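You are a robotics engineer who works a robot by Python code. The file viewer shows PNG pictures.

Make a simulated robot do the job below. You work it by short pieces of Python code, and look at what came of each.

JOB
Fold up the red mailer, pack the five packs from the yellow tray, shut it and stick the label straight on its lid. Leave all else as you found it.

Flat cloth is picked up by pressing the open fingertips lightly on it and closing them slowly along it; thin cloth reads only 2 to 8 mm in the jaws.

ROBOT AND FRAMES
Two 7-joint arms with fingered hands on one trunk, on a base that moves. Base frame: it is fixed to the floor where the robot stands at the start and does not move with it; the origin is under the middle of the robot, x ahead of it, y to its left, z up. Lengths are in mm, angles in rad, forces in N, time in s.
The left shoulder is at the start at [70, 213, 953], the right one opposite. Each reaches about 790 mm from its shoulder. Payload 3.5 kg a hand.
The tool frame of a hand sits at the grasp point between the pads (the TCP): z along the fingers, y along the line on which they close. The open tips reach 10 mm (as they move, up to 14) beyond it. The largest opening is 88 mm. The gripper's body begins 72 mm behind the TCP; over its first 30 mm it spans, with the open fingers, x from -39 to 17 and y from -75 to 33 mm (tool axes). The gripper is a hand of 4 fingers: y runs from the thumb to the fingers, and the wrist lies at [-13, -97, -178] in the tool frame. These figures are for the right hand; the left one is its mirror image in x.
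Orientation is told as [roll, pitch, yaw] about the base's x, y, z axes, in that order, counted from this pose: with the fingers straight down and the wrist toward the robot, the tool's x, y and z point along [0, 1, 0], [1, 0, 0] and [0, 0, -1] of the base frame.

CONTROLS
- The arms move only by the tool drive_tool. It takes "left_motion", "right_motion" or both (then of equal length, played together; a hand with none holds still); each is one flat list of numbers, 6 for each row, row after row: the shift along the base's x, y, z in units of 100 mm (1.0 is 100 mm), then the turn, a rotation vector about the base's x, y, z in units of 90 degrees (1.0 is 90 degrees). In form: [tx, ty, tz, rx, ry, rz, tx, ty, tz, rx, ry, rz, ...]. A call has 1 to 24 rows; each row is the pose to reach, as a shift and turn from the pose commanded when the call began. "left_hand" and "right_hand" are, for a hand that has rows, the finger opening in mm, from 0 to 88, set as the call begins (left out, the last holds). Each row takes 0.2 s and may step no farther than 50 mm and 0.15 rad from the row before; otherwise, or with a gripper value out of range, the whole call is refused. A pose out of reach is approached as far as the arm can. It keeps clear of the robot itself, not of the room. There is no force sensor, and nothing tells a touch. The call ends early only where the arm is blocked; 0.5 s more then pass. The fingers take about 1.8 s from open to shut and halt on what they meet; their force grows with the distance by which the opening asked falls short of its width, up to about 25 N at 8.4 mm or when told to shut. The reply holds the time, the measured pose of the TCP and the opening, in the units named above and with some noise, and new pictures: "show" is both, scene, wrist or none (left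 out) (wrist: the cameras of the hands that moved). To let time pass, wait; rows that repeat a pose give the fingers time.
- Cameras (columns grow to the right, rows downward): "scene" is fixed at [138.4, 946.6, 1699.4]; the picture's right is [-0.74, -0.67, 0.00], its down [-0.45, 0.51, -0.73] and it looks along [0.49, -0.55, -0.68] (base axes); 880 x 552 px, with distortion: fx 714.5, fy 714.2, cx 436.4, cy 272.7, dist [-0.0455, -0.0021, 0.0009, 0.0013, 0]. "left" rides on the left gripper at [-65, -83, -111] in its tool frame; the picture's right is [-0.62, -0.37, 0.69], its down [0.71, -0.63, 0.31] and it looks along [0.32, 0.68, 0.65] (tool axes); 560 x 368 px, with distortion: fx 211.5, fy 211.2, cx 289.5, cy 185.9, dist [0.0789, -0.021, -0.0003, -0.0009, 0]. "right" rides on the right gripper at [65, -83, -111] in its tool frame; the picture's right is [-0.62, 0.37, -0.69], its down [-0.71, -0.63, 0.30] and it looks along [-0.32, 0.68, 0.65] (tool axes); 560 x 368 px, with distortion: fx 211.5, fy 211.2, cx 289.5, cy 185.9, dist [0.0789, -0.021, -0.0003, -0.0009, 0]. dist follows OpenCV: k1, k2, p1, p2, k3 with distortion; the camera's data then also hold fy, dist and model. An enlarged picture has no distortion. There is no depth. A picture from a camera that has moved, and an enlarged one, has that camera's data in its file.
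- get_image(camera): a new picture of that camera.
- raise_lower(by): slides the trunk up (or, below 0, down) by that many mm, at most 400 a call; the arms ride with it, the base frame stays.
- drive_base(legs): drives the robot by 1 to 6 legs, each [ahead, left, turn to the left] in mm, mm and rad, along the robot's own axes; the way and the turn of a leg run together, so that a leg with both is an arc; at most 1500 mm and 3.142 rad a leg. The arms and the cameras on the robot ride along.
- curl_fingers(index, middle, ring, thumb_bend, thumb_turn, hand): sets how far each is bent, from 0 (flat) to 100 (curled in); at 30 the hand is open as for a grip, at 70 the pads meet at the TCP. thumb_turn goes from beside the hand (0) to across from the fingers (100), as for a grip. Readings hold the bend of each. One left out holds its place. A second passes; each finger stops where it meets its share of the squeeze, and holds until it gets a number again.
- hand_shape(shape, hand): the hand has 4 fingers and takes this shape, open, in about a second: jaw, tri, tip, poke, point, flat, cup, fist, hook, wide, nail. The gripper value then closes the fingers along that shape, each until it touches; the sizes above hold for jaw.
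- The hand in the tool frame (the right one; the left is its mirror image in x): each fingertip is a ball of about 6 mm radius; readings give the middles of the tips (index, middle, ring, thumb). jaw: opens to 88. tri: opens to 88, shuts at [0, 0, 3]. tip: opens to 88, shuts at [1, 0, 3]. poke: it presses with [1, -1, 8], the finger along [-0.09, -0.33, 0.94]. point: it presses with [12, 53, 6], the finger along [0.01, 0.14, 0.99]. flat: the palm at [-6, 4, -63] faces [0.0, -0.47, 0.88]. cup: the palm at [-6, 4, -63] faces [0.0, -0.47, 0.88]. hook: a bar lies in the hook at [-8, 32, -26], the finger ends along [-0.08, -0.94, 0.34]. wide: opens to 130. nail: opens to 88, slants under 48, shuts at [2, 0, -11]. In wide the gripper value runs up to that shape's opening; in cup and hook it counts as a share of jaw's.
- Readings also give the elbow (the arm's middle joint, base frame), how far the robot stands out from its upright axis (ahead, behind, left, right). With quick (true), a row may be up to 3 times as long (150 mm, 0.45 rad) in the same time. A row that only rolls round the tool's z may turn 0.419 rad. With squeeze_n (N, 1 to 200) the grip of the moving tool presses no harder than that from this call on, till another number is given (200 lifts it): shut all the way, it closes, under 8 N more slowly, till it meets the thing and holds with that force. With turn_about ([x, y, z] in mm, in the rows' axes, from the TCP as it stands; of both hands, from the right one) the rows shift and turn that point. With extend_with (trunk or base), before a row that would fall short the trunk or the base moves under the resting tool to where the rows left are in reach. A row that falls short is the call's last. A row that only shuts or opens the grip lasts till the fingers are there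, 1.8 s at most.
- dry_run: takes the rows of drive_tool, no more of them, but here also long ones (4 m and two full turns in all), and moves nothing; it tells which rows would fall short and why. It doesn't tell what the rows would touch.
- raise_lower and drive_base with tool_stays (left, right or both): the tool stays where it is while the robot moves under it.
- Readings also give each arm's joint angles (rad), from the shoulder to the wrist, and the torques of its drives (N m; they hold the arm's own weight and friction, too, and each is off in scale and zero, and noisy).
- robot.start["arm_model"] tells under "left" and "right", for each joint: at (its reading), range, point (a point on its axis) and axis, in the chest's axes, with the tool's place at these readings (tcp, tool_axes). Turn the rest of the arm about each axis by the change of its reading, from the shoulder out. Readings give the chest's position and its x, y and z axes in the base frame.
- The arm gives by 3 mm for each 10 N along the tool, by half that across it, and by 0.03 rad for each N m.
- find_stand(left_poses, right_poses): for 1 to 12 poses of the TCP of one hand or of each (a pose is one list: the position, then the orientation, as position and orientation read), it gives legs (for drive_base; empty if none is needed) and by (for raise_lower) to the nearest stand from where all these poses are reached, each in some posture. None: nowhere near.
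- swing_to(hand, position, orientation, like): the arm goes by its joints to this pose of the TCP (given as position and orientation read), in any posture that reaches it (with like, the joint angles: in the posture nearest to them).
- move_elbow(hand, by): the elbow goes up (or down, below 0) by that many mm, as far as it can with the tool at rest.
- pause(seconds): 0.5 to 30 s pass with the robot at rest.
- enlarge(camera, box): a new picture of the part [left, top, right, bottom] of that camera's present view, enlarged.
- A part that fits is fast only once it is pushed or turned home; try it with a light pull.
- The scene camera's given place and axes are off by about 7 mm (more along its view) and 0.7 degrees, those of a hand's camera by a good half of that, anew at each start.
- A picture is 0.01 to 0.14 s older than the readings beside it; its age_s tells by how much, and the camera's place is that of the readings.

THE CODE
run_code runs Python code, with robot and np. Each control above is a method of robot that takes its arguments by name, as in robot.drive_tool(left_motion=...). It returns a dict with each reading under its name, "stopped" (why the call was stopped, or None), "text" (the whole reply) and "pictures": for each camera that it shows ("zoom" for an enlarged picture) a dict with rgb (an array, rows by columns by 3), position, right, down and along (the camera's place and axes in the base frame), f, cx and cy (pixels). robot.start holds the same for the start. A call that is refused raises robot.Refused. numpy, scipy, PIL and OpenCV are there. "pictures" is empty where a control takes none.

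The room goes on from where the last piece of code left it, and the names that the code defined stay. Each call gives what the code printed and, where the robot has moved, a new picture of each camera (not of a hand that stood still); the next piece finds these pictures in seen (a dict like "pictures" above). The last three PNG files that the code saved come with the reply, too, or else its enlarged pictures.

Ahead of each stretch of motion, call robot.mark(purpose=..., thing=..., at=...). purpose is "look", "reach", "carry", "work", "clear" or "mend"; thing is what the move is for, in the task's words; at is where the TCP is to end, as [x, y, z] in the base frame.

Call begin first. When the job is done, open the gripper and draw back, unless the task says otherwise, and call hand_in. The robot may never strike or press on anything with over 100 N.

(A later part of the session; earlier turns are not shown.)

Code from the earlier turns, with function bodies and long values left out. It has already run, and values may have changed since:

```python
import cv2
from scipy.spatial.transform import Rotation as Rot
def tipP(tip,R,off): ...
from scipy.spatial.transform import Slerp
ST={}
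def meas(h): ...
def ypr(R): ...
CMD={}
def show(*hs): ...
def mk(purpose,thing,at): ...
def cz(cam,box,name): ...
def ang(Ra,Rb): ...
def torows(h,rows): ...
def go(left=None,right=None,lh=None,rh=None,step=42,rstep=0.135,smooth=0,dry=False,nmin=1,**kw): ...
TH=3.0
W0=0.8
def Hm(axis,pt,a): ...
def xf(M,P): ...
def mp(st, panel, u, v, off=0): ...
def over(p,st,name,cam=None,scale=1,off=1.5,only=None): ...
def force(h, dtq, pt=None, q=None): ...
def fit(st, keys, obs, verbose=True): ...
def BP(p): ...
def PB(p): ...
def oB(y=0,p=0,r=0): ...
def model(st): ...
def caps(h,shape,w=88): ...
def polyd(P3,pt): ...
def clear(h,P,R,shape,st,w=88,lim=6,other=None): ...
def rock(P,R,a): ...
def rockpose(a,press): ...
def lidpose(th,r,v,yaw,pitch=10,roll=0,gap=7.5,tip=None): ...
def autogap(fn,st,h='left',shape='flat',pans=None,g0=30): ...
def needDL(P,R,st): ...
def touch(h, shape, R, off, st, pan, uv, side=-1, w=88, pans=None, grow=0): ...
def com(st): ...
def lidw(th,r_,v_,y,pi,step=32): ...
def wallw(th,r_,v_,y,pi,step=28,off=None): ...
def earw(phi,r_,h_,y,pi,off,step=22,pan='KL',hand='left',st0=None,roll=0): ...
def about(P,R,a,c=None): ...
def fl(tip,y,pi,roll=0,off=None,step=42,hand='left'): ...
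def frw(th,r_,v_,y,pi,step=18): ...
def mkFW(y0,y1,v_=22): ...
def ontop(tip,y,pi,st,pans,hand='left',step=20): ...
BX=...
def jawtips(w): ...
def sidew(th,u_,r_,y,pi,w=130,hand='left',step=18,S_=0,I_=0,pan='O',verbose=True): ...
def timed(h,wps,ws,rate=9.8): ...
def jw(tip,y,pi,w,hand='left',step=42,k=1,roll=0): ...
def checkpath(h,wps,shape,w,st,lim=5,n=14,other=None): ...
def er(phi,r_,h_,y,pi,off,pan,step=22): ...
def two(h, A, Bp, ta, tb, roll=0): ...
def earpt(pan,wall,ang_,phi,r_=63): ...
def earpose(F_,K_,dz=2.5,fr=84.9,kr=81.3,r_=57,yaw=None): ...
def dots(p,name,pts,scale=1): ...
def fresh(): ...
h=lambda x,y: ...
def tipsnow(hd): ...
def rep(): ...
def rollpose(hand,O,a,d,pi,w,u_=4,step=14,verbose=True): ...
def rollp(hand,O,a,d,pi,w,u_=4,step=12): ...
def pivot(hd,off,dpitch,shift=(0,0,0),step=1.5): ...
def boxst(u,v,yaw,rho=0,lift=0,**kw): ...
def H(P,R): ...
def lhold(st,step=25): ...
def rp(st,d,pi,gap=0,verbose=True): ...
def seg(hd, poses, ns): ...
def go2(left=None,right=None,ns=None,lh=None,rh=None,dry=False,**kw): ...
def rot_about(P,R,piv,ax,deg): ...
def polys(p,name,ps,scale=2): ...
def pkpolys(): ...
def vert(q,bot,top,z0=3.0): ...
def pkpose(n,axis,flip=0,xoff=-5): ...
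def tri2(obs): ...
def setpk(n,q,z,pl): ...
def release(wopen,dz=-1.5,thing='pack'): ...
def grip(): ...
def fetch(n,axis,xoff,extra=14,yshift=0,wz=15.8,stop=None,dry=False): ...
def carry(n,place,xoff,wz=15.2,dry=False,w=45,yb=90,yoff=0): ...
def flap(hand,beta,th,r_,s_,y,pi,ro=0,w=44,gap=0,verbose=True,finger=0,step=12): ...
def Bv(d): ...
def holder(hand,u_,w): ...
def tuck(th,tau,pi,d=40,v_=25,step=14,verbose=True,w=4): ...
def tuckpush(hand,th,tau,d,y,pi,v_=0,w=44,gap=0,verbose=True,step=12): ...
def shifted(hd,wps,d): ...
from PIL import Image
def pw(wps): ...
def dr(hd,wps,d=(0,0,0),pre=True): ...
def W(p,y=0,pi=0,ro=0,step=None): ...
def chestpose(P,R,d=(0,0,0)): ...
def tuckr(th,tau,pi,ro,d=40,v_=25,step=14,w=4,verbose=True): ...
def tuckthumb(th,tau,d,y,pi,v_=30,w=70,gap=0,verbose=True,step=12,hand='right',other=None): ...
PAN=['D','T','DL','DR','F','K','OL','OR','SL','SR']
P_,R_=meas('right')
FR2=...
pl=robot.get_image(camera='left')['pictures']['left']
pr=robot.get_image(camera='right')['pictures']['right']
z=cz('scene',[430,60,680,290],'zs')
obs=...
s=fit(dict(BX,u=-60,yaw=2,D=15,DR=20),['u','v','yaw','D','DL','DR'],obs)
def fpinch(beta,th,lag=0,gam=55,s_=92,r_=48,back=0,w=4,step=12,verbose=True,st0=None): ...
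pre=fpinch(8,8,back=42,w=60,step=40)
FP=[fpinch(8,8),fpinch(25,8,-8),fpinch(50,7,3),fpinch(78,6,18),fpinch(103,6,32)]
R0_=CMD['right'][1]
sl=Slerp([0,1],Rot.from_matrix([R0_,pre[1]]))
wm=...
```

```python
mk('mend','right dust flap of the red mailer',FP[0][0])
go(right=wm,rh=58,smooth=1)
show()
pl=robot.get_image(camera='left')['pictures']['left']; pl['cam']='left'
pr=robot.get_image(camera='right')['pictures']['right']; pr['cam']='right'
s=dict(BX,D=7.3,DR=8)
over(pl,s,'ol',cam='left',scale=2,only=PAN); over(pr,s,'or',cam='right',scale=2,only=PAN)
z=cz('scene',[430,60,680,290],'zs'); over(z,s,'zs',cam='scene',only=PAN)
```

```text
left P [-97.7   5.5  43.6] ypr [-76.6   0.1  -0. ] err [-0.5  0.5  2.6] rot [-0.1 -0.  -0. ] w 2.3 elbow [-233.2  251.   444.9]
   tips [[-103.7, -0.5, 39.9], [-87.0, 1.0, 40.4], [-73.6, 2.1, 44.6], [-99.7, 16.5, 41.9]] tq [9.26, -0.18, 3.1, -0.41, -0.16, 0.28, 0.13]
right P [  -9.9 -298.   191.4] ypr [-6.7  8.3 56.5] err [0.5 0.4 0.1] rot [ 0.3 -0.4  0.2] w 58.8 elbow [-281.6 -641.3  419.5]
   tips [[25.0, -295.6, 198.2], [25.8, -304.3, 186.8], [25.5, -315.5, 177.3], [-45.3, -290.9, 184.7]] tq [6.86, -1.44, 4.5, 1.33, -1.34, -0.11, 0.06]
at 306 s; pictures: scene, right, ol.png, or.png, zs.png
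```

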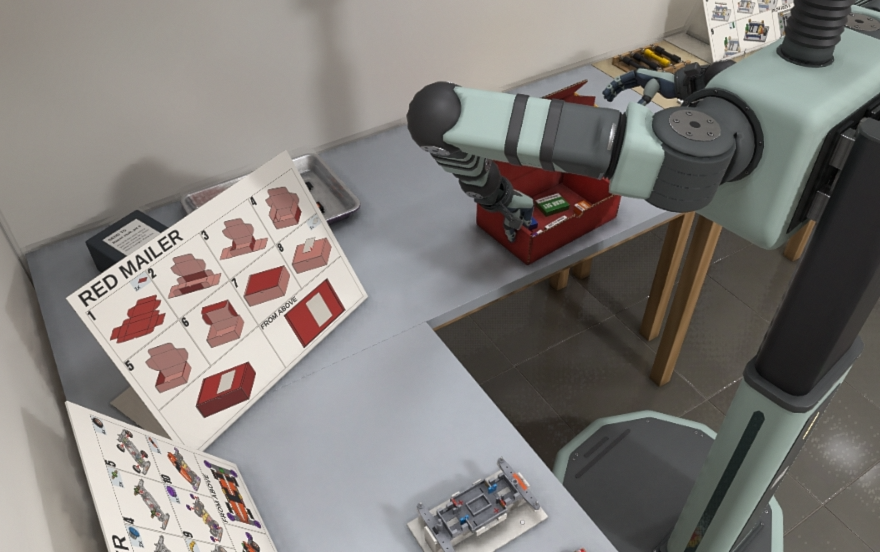

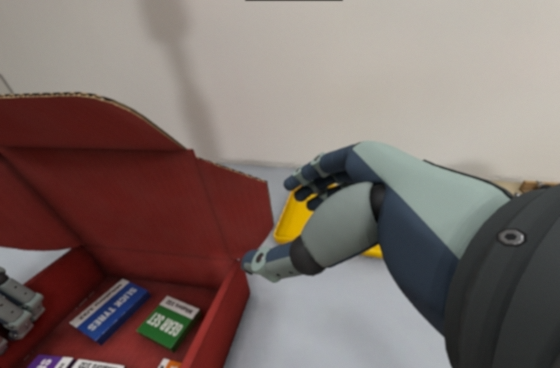

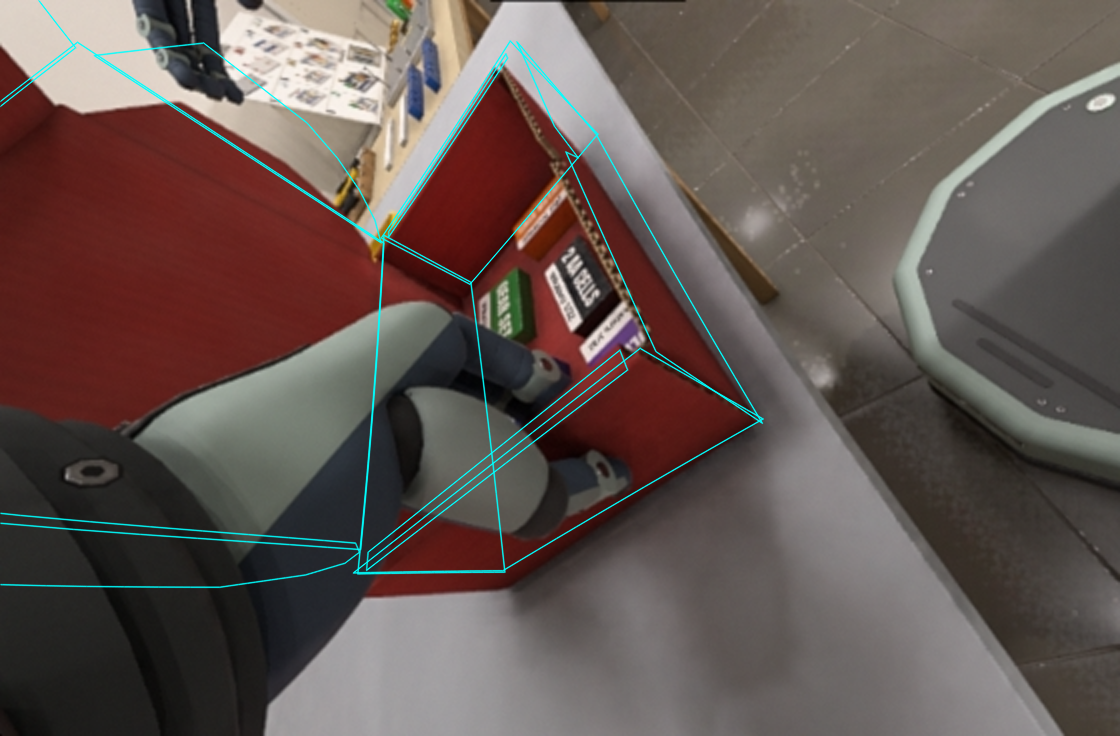

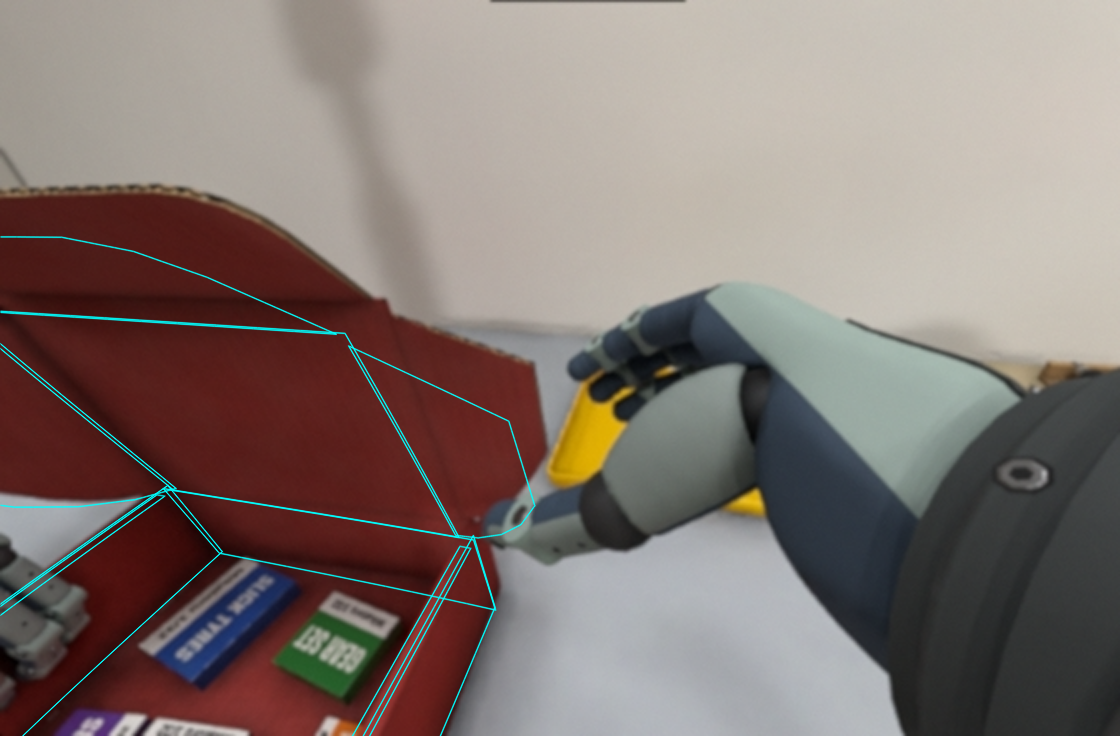

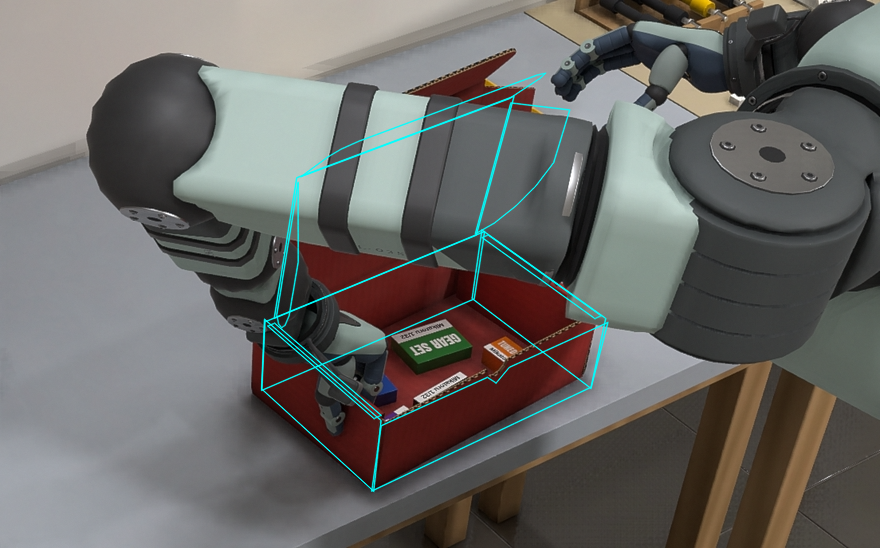

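```python
obs=[(pl,'base',(-79,120.5,-1.5),h(757,424)),(pl,'base',(79,120.5,-1.5),h(508,588)),(pl,'F',(-149.3,-119,0),h(503,67)),(pl,'DR',(270.5,-173,0),h(178,101)),(pl,'DR',(294,-108,0),h(80,113)),
(pr,'DR',(270.5,-173,0),h(534,364)),(pr,'D',(300,-109.5,0),h(386,299)),(pr,'base',(79,-120.5,-1.5),h(501,592)),
(z,'T',(362,-94,0),(515,49)),(z,'DR',(270.5,-173,0),(534,88)),(z,'base',(79,120,-1.5),(252,391)),(z,'base',(-79,120,-1.5),(373,490)),(z,'base',(-79,-120,-1.5),(582,376))]
s=fit(dict(BX,u=-55,yaw=5,D=2,DR=2),['u','v','yaw','D','T','DR'],obs)
over(pr,s,'or',cam='right',scale=2,only=PAN); over(pl,s,'ol',cam='left',scale=2,only=PAN)
```

```text
{'u': -54.5, 'v': -106.5, 'yaw': 4.0, 'F': 87.5, 'K': 90.7, 'D': 1.7, 'DL': 57, 'roll': 0, 'KL': 90, 'T': 36.2, 'tilt': 0, 'FL': 90, 'OL': 90, 'SL': 90, 'IL': 90, 'FR': 90, 'KR': 90, 'OR': 90, 'SR': 90, 'IR': 90, 'DR': -0.3, 'w': 0} 
res mm [[0.9, -1.3], [-3.5, -0.1], [-0.6, -3.4], [-0.4, -0.8], [-3.0, -1.8], [0.2, -1.5], [-0.7, -0.5], [0.5, -4.8], [-1.9, 1.0], [0.3, 0.2], [0.2, -0.7], [-0.1, 0.4], [1.5, 2.5]]
at 306 s; pictures: or.png, ol.png
```

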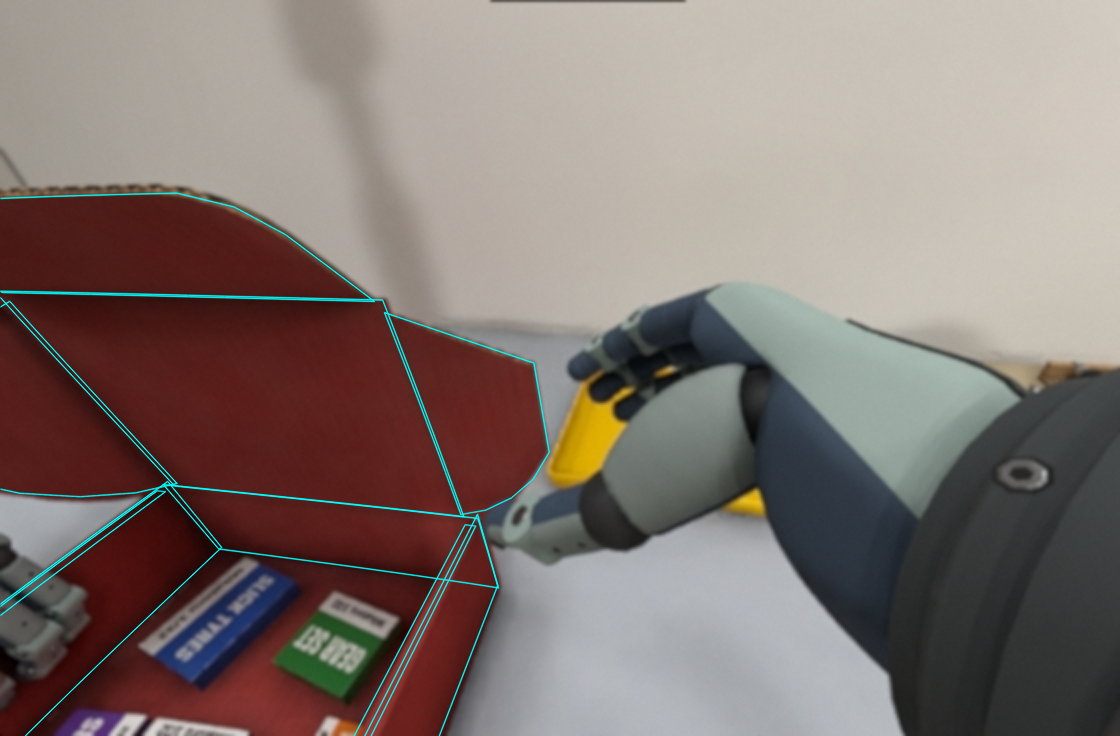

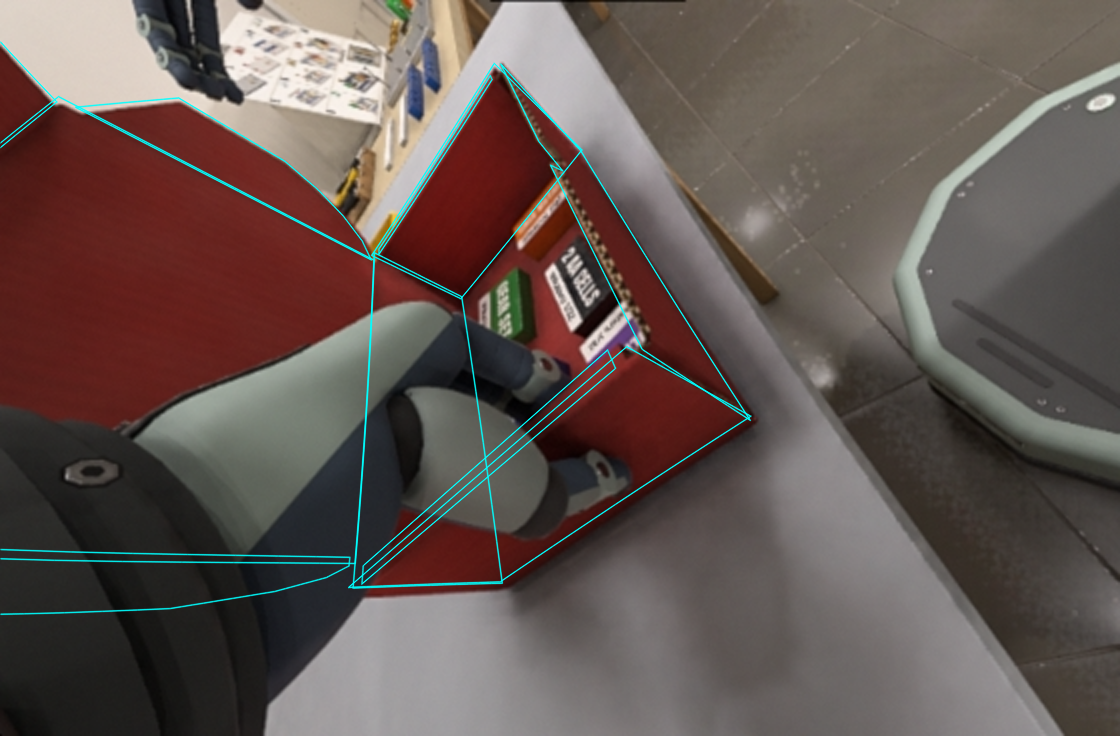

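```python
BX.update(u=-54.5,v=-106,yaw=4.2,D=1.7,DL=57,DR=0,T=36)
pre=fpinch(0,2.4,back=36,w=58,step=30); pin=fpinch(0,2.4,step=18)
FP=[fpinch(8,2.4,-22),fpinch(26,3,-10),fpinch(52,3,3),fpinch(80,3,18),fpinch(106,3,38)]
checkpath('right',[pre,pin],'jaw',40,BX,lim=6,n=10)
assert go(right=[pre,pin]+FP,dry=True)
mk('mend','right dust flap of the red mailer',pin[0])
go(right=[pre,pin],rh=30,smooth=1)
go(right=[pin[:2]],rh=0)
show('right')
```

```text
0 2.4 TCP [  72. -188.  191.] wrist [ -28. -341.  278.] {}
0 2.4 TCP [  73. -158.  170.] wrist [ -28. -312.  257.] {}
8 2.4 TCP [  65. -158.  170.] wrist [ -99. -242.  254.] {}
26 3 TCP [  50. -153.  169.] wrist [-123. -220.  251.] {}
52 3 TCP [  33. -139.  168.] wrist [-151. -167.  250.] {}
80 3 TCP [  23. -117.  167.] wrist [-163. -104.  249.] {}
106 3 TCP [ 24. -96. 167.] wrist [-159.  -63.  249.] {}
15 rows: right hand would fall short: row 15 (row 15: the arm would meet the robot's body; short by 7.0 mm and 0.035 rad; the last pose is in reach with the trunk moved by 50.0 mm; with extend_with the robot looks for a place from which the rows are in reach)
Traceback (most recent call last):
  File "code221", line 5, in <module>
    assert go(right=[pre,pin]+FP,dry=True)
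           ~~^^^^^^^^^^^^^^^^^^^^^^^^^^^^^
AssertionError
at 306 s; pictures: scene
```

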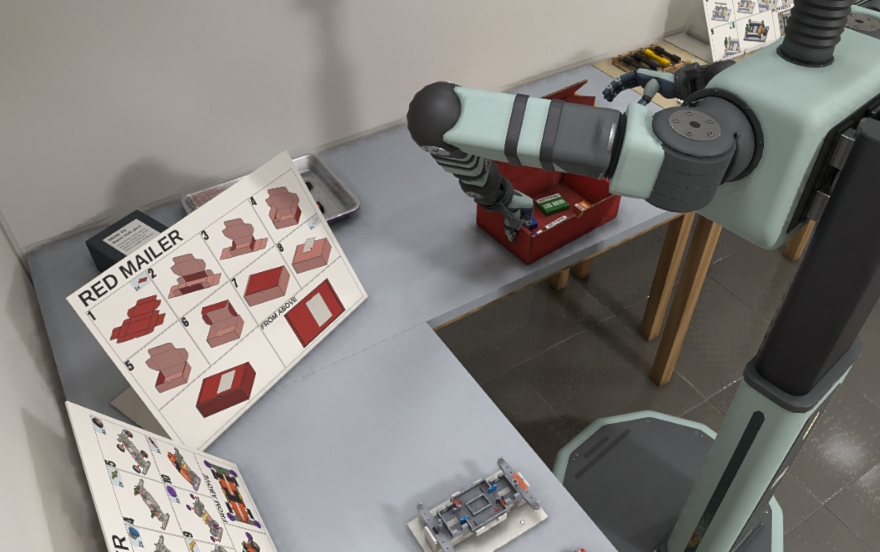

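```python
for gam in (45,55,65,75):
  for lagE in (30,38,46):
    pre=fpinch(0,2.4,back=36,w=58,step=30,gam=gam,verbose=False); pin=fpinch(0,2.4,step=18,gam=gam,verbose=False)
    FP=[fpinch(b,3,l,gam=gam,verbose=False) for b,l in [(8,-22),(26,-10),(52,3),(80,lagE-19),(108,lagE+2)]]
    print(gam,lagE,end=' '); go(right=[pre,pin]+FP,dry=True)
```

```text
45 30 16 rows: right hand would fall short: row 14, 15, 16 (row 14: joint 6 at its end (1 is at the shoulder); short by 4.0 mm and 0.052 rad; the last pose is in reach with the trunk moved by -200.0 mm; with extend_with the robot looks for a place from which the rows are in reach)
45 38 15 rows: right hand would fall short: row 15 (row 15: joint 6 at its end (1 is at the shoulder); short by 11.0 mm and 0.052 rad; the last pose is in reach with the trunk moved by 50.0 mm; with extend_with the robot looks for a place from which the rows are in reach)
45 46 15 rows: every row is in reach
55 30 16 rows: right hand would fall short: row 15, 16 (row 15: the arm would meet the robot's body; short by 13.0 mm and 0.087 rad; the last pose is in reach with the trunk moved by -250.0 mm; with extend_with the robot looks for a place from which the rows are in reach)
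55 38 15 rows: right hand would fall short: row 15 (row 15: the arm would meet the robot's body; short by 7.0 mm and 0.035 rad; the last pose is in reach with the trunk moved by 50.0 mm; with extend_with the robot looks for a place from which the rows are in reach)
55 46 15 rows: every row is in reach
65 30 16 rows: right hand would fall short: row 16 (row 16: the arm would meet the robot's body; short by 6.0 mm and 0.035 rad; the last pose is in reach with the trunk moved by 50.0 mm; with extend_with the robot looks for a place from which the rows are in reach)
65 38 15 rows: every row is in reach
65 46 15 rows: every row is in reach
75 30 17 rows: every row is in reach
75 38 16 rows: every row is in reach
75 46 16 rows: every row is in reach
at 306 s; pictures: scene
```

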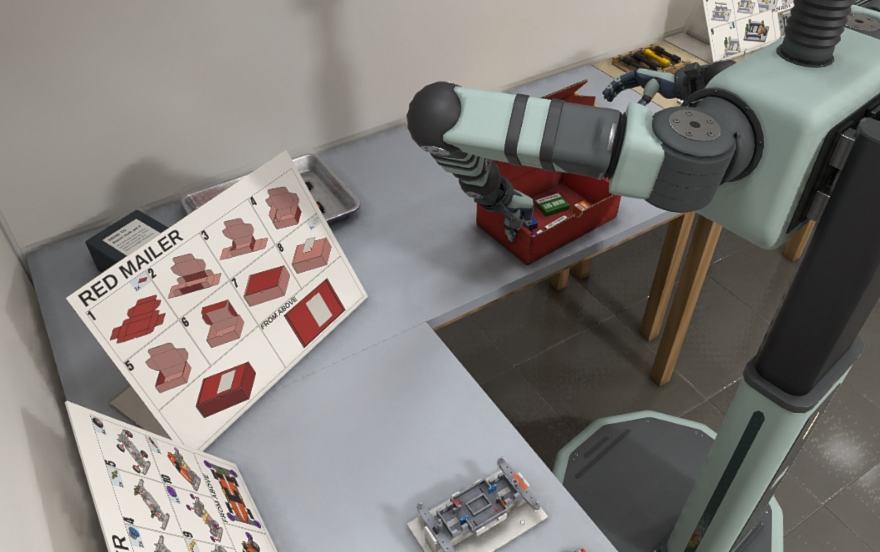

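```python
G=74
pre=fpinch(0,2.4,back=36,w=58,step=30,gam=G,s_=96); pin=fpinch(0,2.4,step=18,gam=G,s_=96)
FP=[fpinch(b,3,l,gam=G,s_=96) for b,l in [(8,-22),(26,-10),(52,3),(80,13),(106,30)]]
checkpath('right',[pre,pin],'jaw',40,BX,lim=6,n=10)
assert go(right=[pre,pin]+FP,dry=True)
mk('mend','right dust flap of the red mailer',pin[0])
go(right=[pre,pin],rh=30,smooth=1)
go(right=[pin[:2]],rh=0)
show('right')
```

```text
0 2.4 TCP [  73. -193.  183.] wrist [ -26. -368.  215.] {}
0 2.4 TCP [  73. -159.  173.] wrist [ -25. -334.  206.] {}
8 3 TCP [  64. -158.  173.] wrist [-109. -261.  200.] {}
26 3 TCP [  49. -153.  172.] wrist [-133. -238.  199.] {}
52 3 TCP [  32. -139.  171.] wrist [-165. -181.  197.] {}
80 3 TCP [  22. -117.  170.] wrist [-178.  -96.  196.] {}
106 3 TCP [ 23. -95. 170.] wrist [-171.  -44.  197.] {}
17 rows: every row is in reach
right P [  29.9 -258.2  172.8] ypr [ 4.1  2.8 74.2] err [-0.1  0.9 -0.2] rot [ 0.2 -0.3 -0.1] w 0.5 elbow [-206.  -595.9  389.5]
   tips [[34.7, -253.5, 176.3], [36.0, -258.0, 164.6], [36.3, -264.4, 150.9], [24.9, -256.1, 173.1]] tq [10.5, 1.03, 4.2, 0.13, -1.24, -0.02, 0.11]
at 309 s; pictures: scene, right
```

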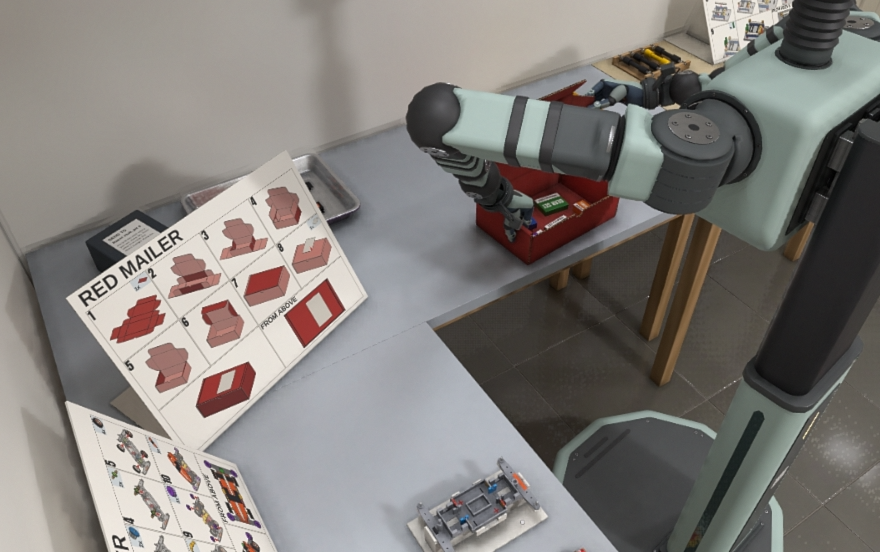

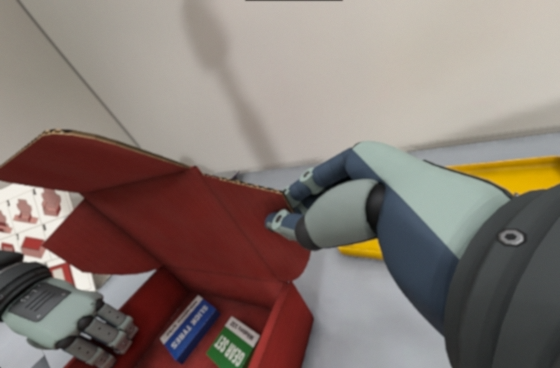

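```python
mk('work','right dust flap of the red mailer',FP[-1][0])
go(right=FP[:3],rstep=0.12)
show()
pl=robot.get_image(camera='left')['pictures']['left']; pl['cam']='left'
pr=robot.get_image(camera='right')['pictures']['right']; pr['cam']='right'
s=dict(BX,D=2.3,DR=52)
over(pl,s,'ol',cam='left',scale=2,only=PAN); over(pr,s,'or',cam='right',scale=2,only=PAN)
```

```text
left P [-98.    5.7  43.5] ypr [-76.6   0.1   0.1] err [-0.8  0.7  2.5] rot [-0.1 -0.1 -0. ] w 2.5 elbow [-237.7  252.7  441.6]
   tips [[-102.9, -0.6, 40.0], [-87.3, 1.3, 40.3], [-74.6, 2.1, 43.8], [-100.0, 16.7, 41.8]] tq [9.52, 0.07, 2.92, -0.45, -0.14, 0.33, 0.17]
right P [ -12.8 -243.1  170.6] ypr [-44.8   2.6  76.4] err [-0.5 -0.3 -0.3] rot [-0.4 -0.6  0. ] w 0.4 elbow [-279.4 -530.9  214. ]
   tips [[-6.2, -243.7, 174.2], [-9.0, -246.3, 158.3], [-12.7, -251.4, 148.5], [-14.2, -239.7, 170.7]] tq [6.84, 1.95, 2.05, 4.23, 0.21, -0.58, 0.2]
at 311 s; pictures: scene, right, ol.png, or.png
```

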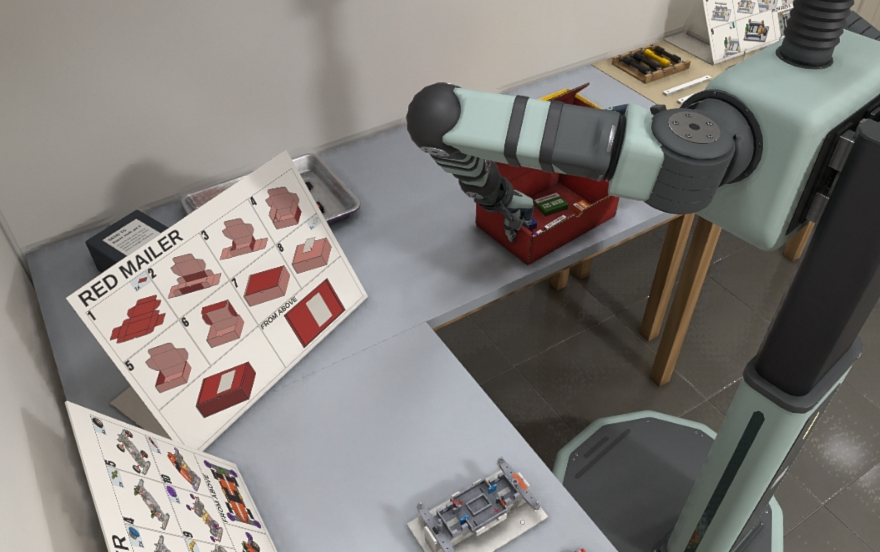

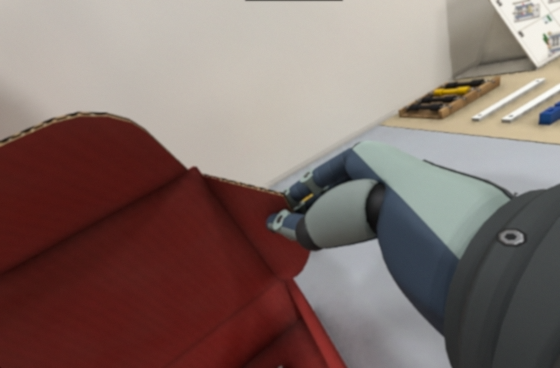

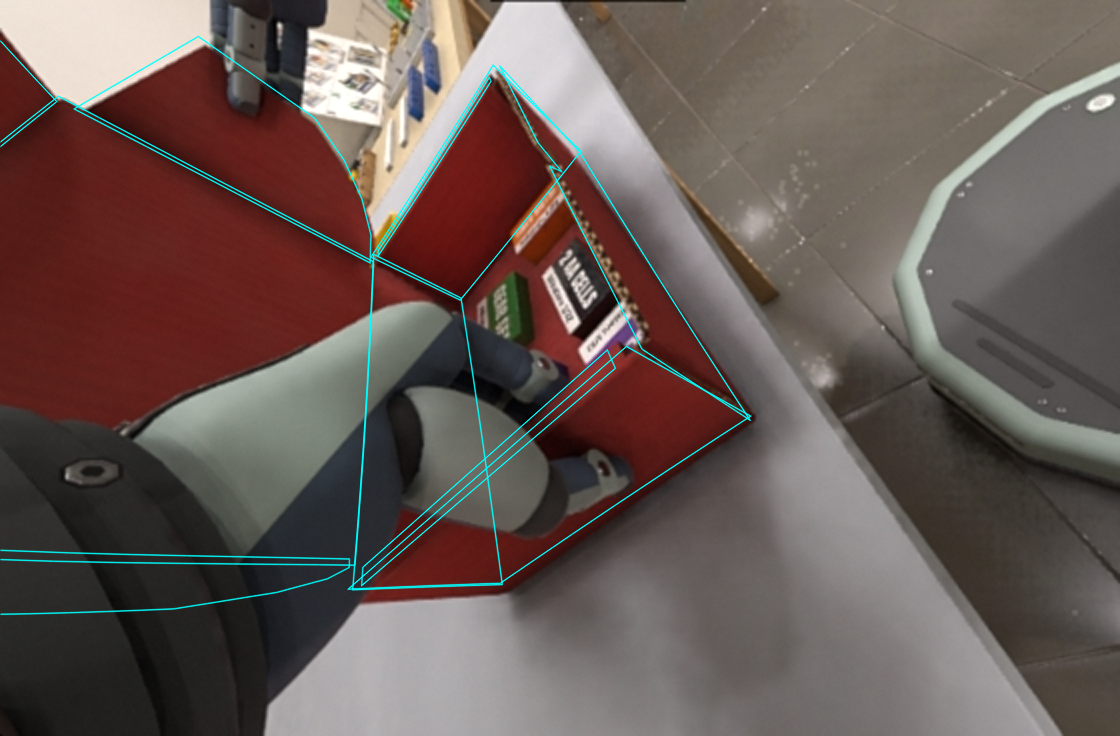

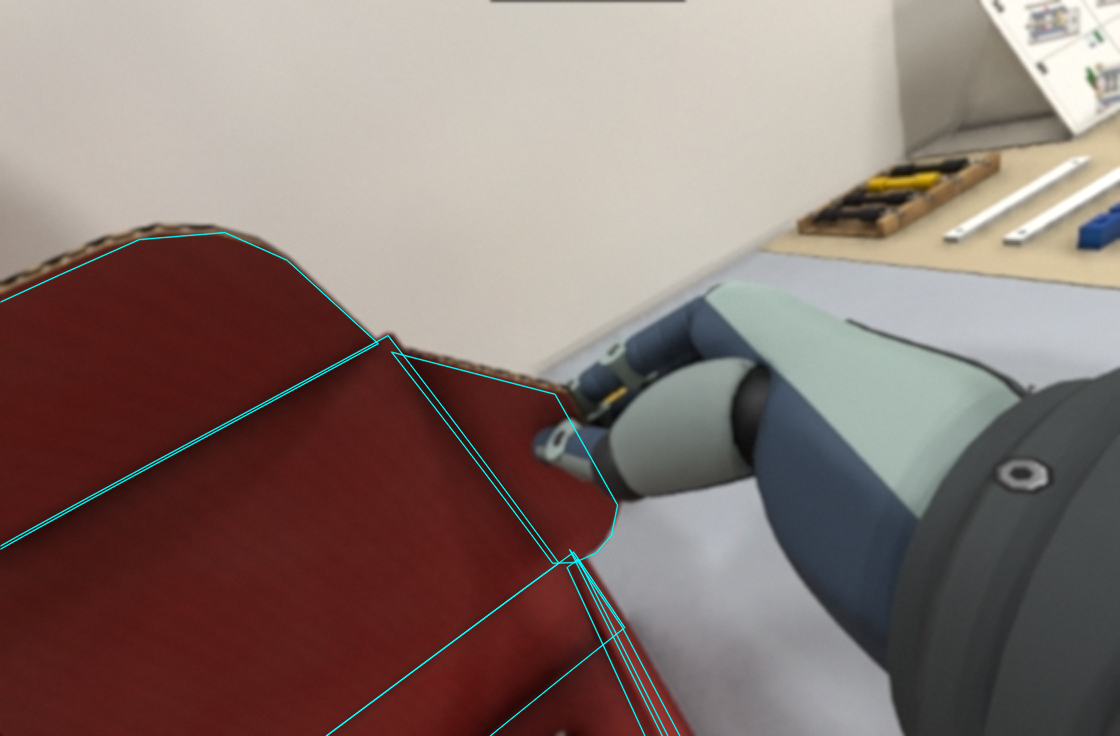

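```python
assert go(right=FP[3:],dry=True)
go(right=FP[3:],rstep=0.12)
show()
pl=robot.get_image(camera='left')['pictures']['left']; pl['cam']='left'
pr=robot.get_image(camera='right')['pictures']['right']; pr['cam']='right'
s=dict(BX,D=2.3,DR=106)
over(pl,s,'ol',cam='left',scale=2,only=PAN); over(pr,s,'or',cam='right',scale=2,only=PAN)
```

```text
5 rows: every row is in reach
left P [-98.5   8.5  44. ] ypr [-76.5  -0.    0. ] err [-1.3  3.5  3. ] rot [0.  0.  0.1] w 4.0 elbow [-233.4  250.8  446.2]
   tips [[-102.0, 2.4, 40.6], [-91.0, 4.1, 41.9], [-75.1, 6.1, 46.2], [-103.6, 19.3, 41.1]] tq [9.01, -1.13, 4.02, -0.2, -0.59, -0.02, 0.12]
right P [ -24.3 -200.4  172.2] ypr [-72.2   1.4  77.2] err [ 0.1 -0.9  1.8] rot [-0.6 -0.5 -0.3] w 0.4 elbow [-396.9 -320.   143.7]
   tips [[-18.7, -204.0, 175.8], [-23.6, -206.1, 160.2], [-29.5, -205.3, 150.4], [-23.7, -195.1, 172.3]] tq [4.14, -6.59, -2.76, 3.44, 1.14, 0.08, 0.09]
at 313 s; pictures: scene, right, ol.png, or.png
```

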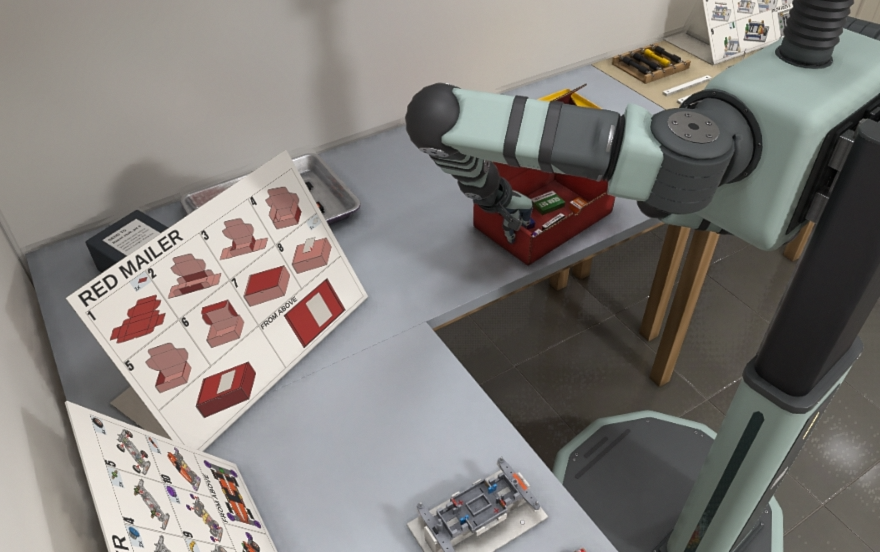

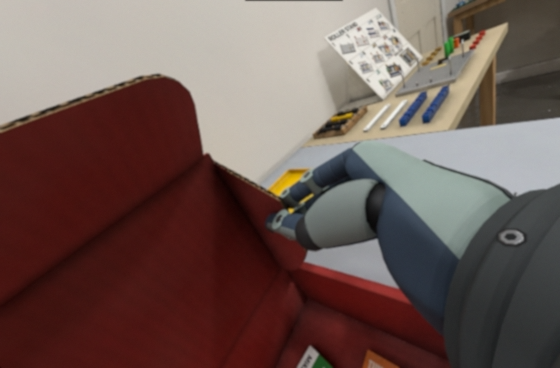

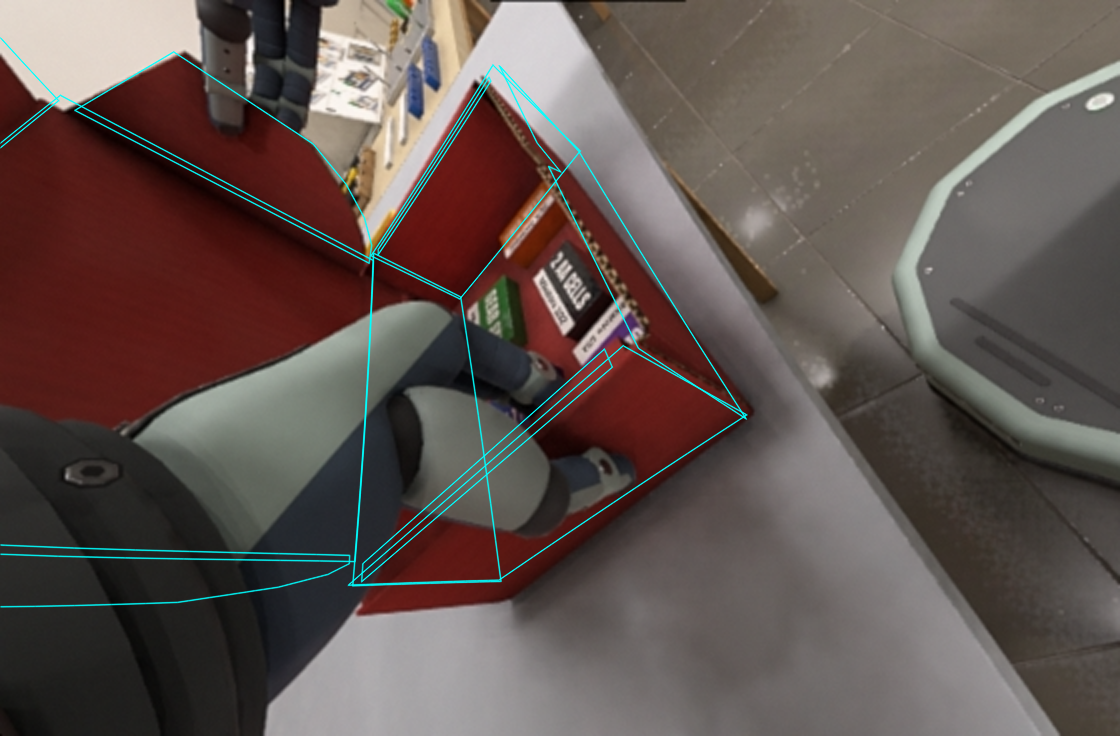

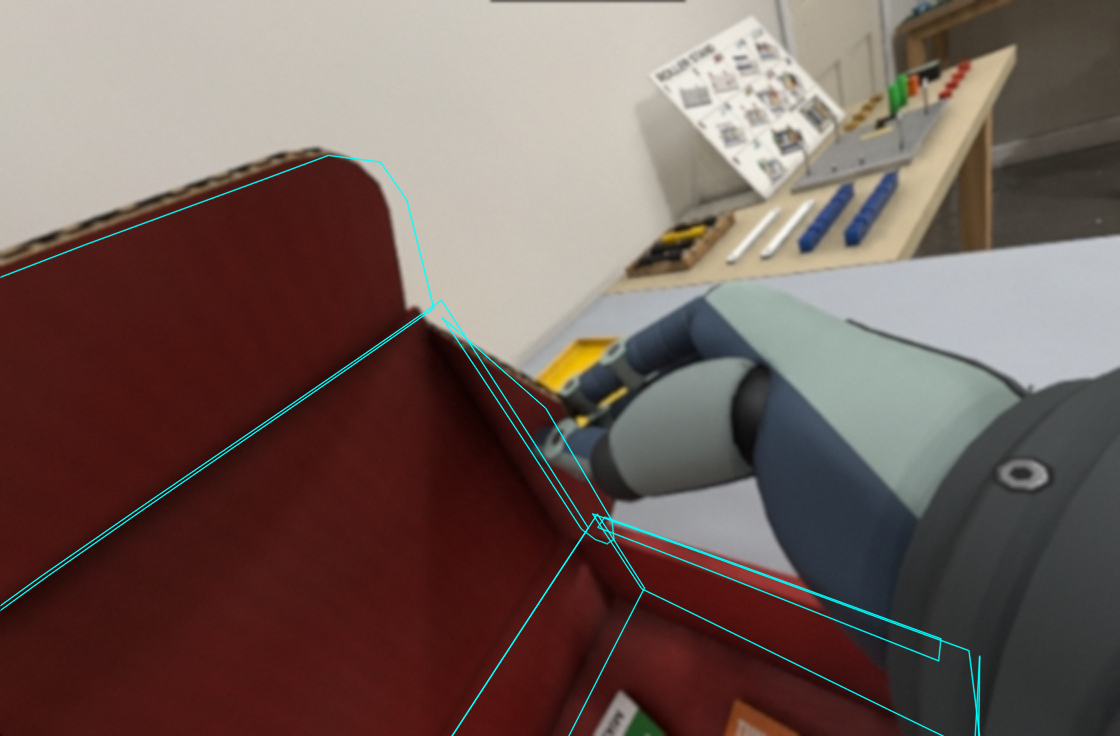

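```python
obs=[(pl,'base',(-79,120.5,-1.5),h(752,412)),(pl,'base',(79,120.5,-1.5),h(510,601)),(pl,'F',(-149.3,-119,0),h(484,77)),(pl,'DR',(270.5,-173,0),h(183,52)),(pl,'D',(300,-109.5,0),h(43,99)),(pl,'K',(152,119,-1.5),h(358,614)),
(pr,'D',(300,-109.5,0),h(416,309)),(pr,'T',(364,-87,0),h(315,150))]
s=fit(dict(BX,u=-50,yaw=6,D=2,DR=95),['u','v','yaw','D','T','DR','roll'],obs)
Pp=meas('right')[0]+meas('right')[1]@[0,0,3]
M=model(dict(s,DR=0))['DR'][0]; x=xf(np.linalg.inv(M),Pp); print('pinch s,r,beta',x[0]-152,np.hypot(-x[1]-108,x[2]-W0-TH/2),np.degrees(np.arctan2(x[2]-W0-TH/2,-x[1]-108)))
over(pl,s,'ol',cam='left',scale=2,only=PAN); over(pr,s,'or',cam='right',scale=2,only=PAN)
print(ST['right_joint angles'])
```

```text
{'u': -49.3, 'v': -103.8, 'yaw': 7.2, 'F': 87.5, 'K': 90.7, 'D': 7.4, 'DL': 57, 'roll': -1.6, 'KL': 90, 'T': 36.3, 'tilt': 0, 'FL': 90, 'OL': 90, 'SL': 90, 'IL': 90, 'FR': 90, 'KR': 90, 'OR': 90, 'SR': 90, 'IR': 90, 'DR': 100.3, 'w': 0} 
res mm [[2.2, 0.9], [-0.9, -2.3], [0.4, -0.2], [2.1, 1.6], [0.4, 0.1], [-0.4, -2.5], [0.5, 0.8], [-2.6, 4.4]]
pinch s,r,beta 100.17116922392339 48.12573297195597 95.791843592386
[-0.073, -0.07, 2.224, 1.946, -1.466, 0.11, -2.124]
at 313 s; pictures: ol.png, or.png
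```

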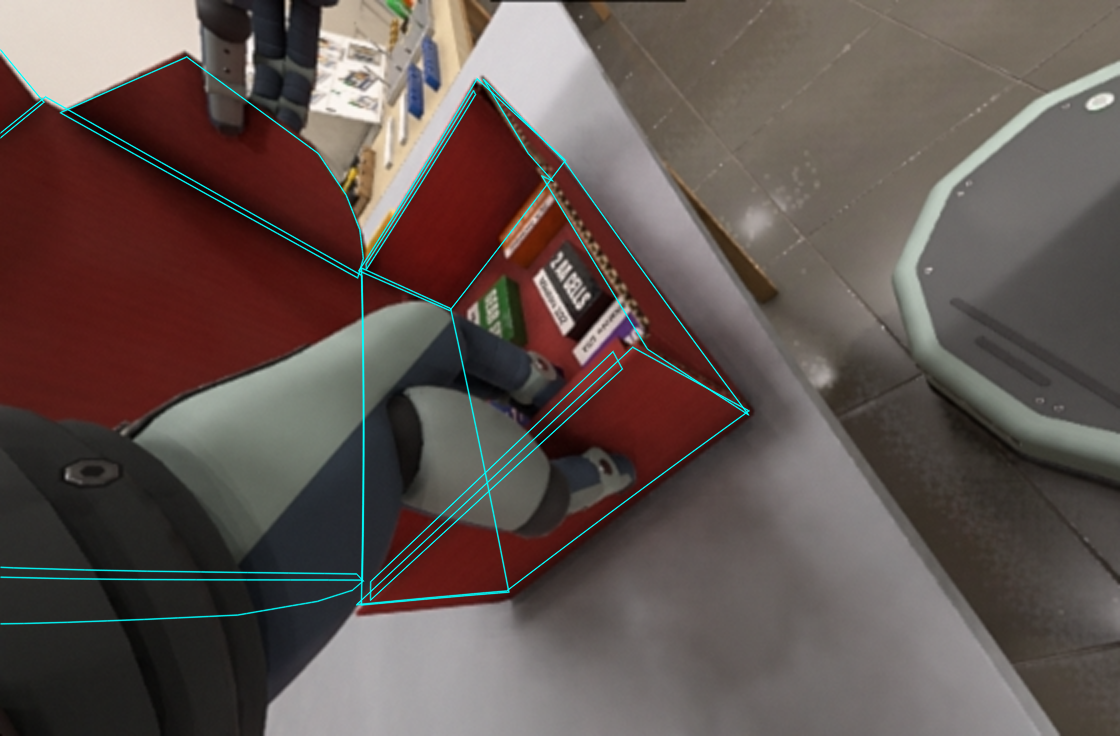

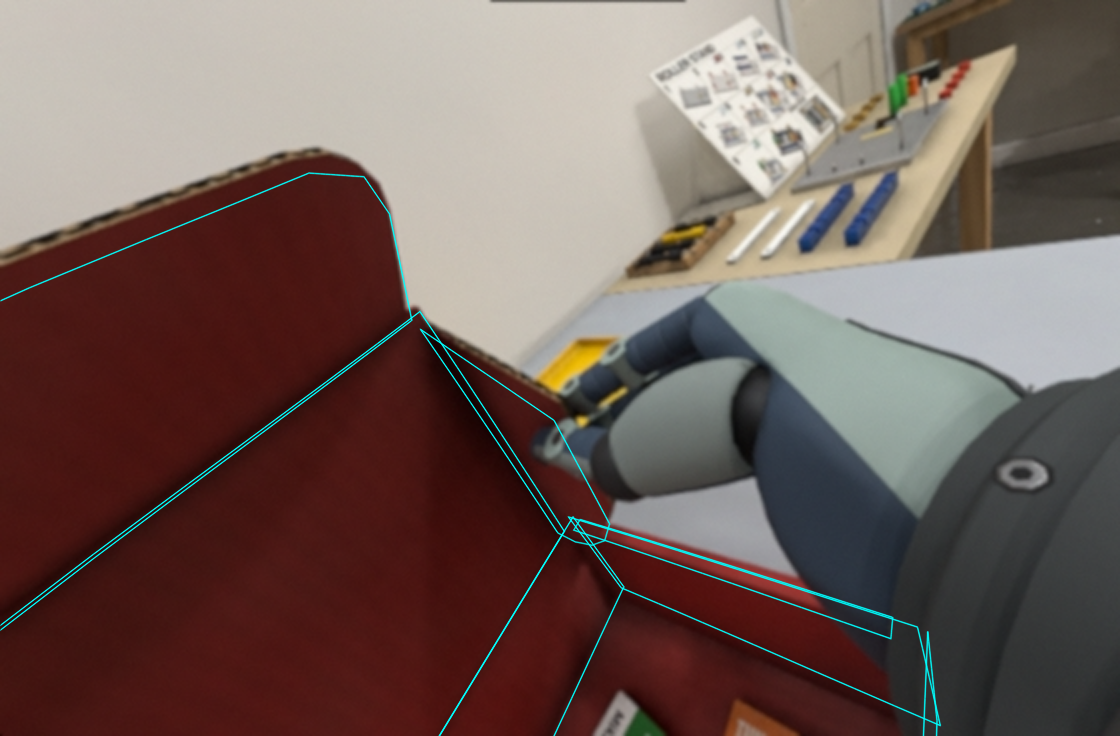

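```python
rev=[fpinch(80,3,13,gam=G,s_=96,verbose=False),fpinch(56,3,8,gam=G,s_=96,verbose=False)]
wd=fpinch(56,3,8,gam=G,s_=96,back=34,w=44,step=20)
oldB=dict(BX)
BX.update(u=-52.5,v=-105,yaw=5.3,D=3,DL=57,DR=54,T=36)
def P1poses(hd,b0,verbose=False,r_=47,s_=90):
    return [flap(hd,b0,3.5,r_,s_,75,20,gap=14,verbose=verbose,step=25)]+[flap(hd,b,th,r_,s_,75,20,verbose=verbose) for b,th in [(b0+3,4),(78,7),(96,13),(96,26),(96,38),(96,52)]]
PL=P1poses('left',57,True); PR=P1poses('right',54,True)
sl=Slerp([0,1],Rot.from_matrix([wd[1],PR[0][1]]))
wr=[(rev[-1][0],rev[-1][1],3),wd,(BP([12,-200,178]),sl(0.35).as_matrix()),(BP([35,-205,170]),sl(0.8).as_matrix()),PR[0]]
Pl=CMD['left'][0]
wl=[(Pl+[0,0,8],CMD['left'][1],3),W([-42,120,108],-86,3),W([-15,185,145],-80,13),W([25,198,162],-75,20),PL[0]]
c0=CMD['right']; CMD['right']=rev[-1][:2]
checkpath('right',wr[1:],'jaw',44,BX,lim=8,n=24); CMD['right']=c0
checkpath('left',wl,'jaw',44,BX,lim=8,n=24)
print(dr('right',rev+wr+PR[1:],pre=False)); print(dr('left',wl+PL[1:],pre=False))
```

```text
56 3 TCP [   5. -159.  179.] wrist [-191. -203.  205.] {}
57 3.5 index 7.5 TCP [ 42. 180. 159.] tip [ 44. 152. 164.] {}
60 4 index 7.5 TCP [ 32. 166. 158.] tip [ 34. 138. 163.] {'index/DL': 0}
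78 7 index 7.5 TCP [ 20. 153. 155.] tip [ 22. 125. 160.] {'index/DL': 0}
96 13 index 7.5 TCP [  8. 139. 148.] tip [ 11. 111. 153.] {'index/DL': 0, 'middle/DL': 2, 'ring/DL': 5}
96 26 index 7.5 TCP [ -7. 139. 131.] tip [ -5. 111. 136.] {'index/DL': 0, 'middle/DL': 2, 'ring/DL': 5}
96 38 index 7.9 TCP [-18. 139. 112.] tip [-16. 111. 118.] {'index/DL': 0, 'middle/DL': 3, 'ring/DL': 5}
96 52 index 8.5 TCP [-26. 140.  89.] tip [-23. 112.  94.] {'index/DL': 0, 'middle/DL': 3, 'ring/DL': 6}
54 3.5 index 7.5 TCP [  44. -181.  159.] tip [  46. -153.  165.] {}
57 4 index 7.5 TCP [  33. -168.  158.] tip [  36. -140.  164.] {'index/DR': 0}
78 7 index 7.5 TCP [  20. -153.  155.] tip [  22. -125.  160.] {'index/DR': 0}
96 13 index 7.5 TCP [   8. -139.  148.] tip [  11. -111.  153.] {'index/DR': 0, 'middle/DR': 2, 'ring/DR': 5}
96 26 index 7.5 TCP [  -7. -139.  131.] tip [  -5. -111.  136.] {'index/DR': 0, 'middle/DR': 2, 'ring/DR': 5}
96 38 index 7.9 TCP [ -18. -139.  112.] tip [ -16. -111.  118.] {'index/DR': 0, 'middle/DR': 3, 'ring/DR': 5}
96 52 index 8.5 TCP [ -26. -140.   89.] tip [ -23. -112.   94.] {'index/DR': 0, 'middle/DR': 3, 'ring/DR': 6}
left 14 [-28.2 153.1 126.9] {'palm/DL': 8}
left 15 [-23.4 164.7 133.4] {'ring/DL': 4}
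left 16 [-18.6 176.3 140. ] {'ring/DL': 3}
every row is in reach
every row is in reach
at 313 s; pictures: scene
```

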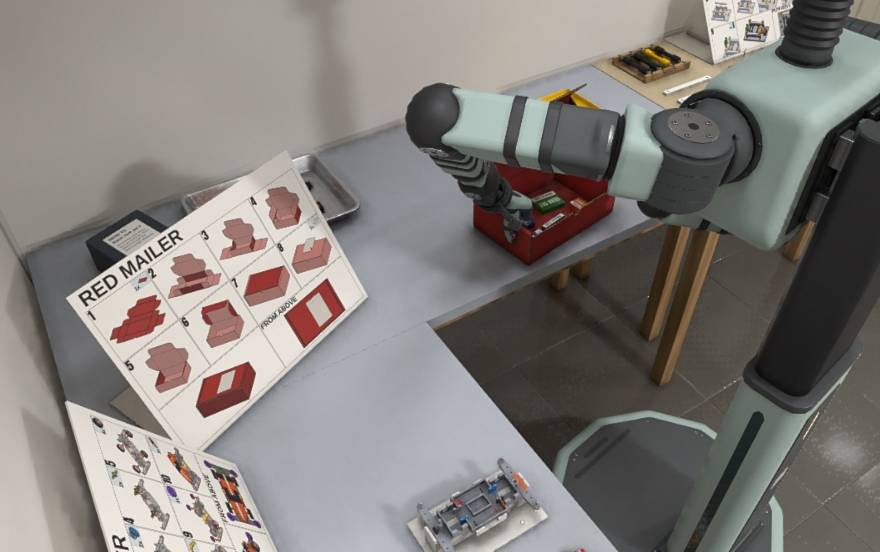

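```python
wl=[W([-44,121,108],-86,3),W([-34,190,135],-80,13),W([22,206,162],-75,20),PL[0]]
checkpath('left',wl,'jaw',44,BX,lim=8,n=24)
mk('clear','right dust flap of the red mailer',wd[0])
go(right=rev,rstep=0.13)
go2(left=[(Pl+[0,0,5],CMD['left'][1])],right=[(rev[-1][0]-rev[-1][1]@[0,0,3],rev[-1][1])],ns=[3],lh=44,rh=44)
mk('reach','dust flaps of the red mailer',PR[0][0])
go(left=wl,right=wr[1:],smooth=1)
show()
pl=robot.get_image(camera='left')['pictures']['left']; pl['cam']='left'
pr=robot.get_image(camera='right')['pictures']['right']; pr['cam']='right'
over(pl,BX,'ol',cam='left',scale=2,only=PAN); over(pr,BX,'or',cam='right',scale=2,only=PAN)
z=cz('scene',[430,60,680,290],'zs'); over(z,BX,'zs',cam='scene',only=PAN)
```

```text
left P [-27.7  79.2 158.1] ypr [-69.4  19.9  -0.1] err [-0.   1.4 -0.8] rot [0.  0.1 0.3] w 43.8 elbow [-300.6  309.1  465.4]
   tips [[-23.4, 52.6, 163.8], [-9.7, 56.8, 165.3], [3.4, 62.9, 167.7], [-37.1, 104.5, 146.5]] tq [11.03, -1.0, 5.37, -0.97, -0.65, -0.1, -0.02]
right P [   8.6 -284.   159.8] ypr [80.8 19.8  0.1] err [ 0.6 -2.7  0.7] rot [-0.2  0.1  0.5] w 43.9 elbow [-223.5 -602.3  364.2]
   tips [[7.5, -256.8, 166.0], [22.3, -258.4, 166.4], [35.2, -261.4, 169.2], [4.5, -310.8, 147.3]] tq [10.76, 4.55, 6.48, 1.1, -0.99, -0.2, 0.17]
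at 320 s; pictures: scene, right, left, ol.png, or.png, zs.png
```

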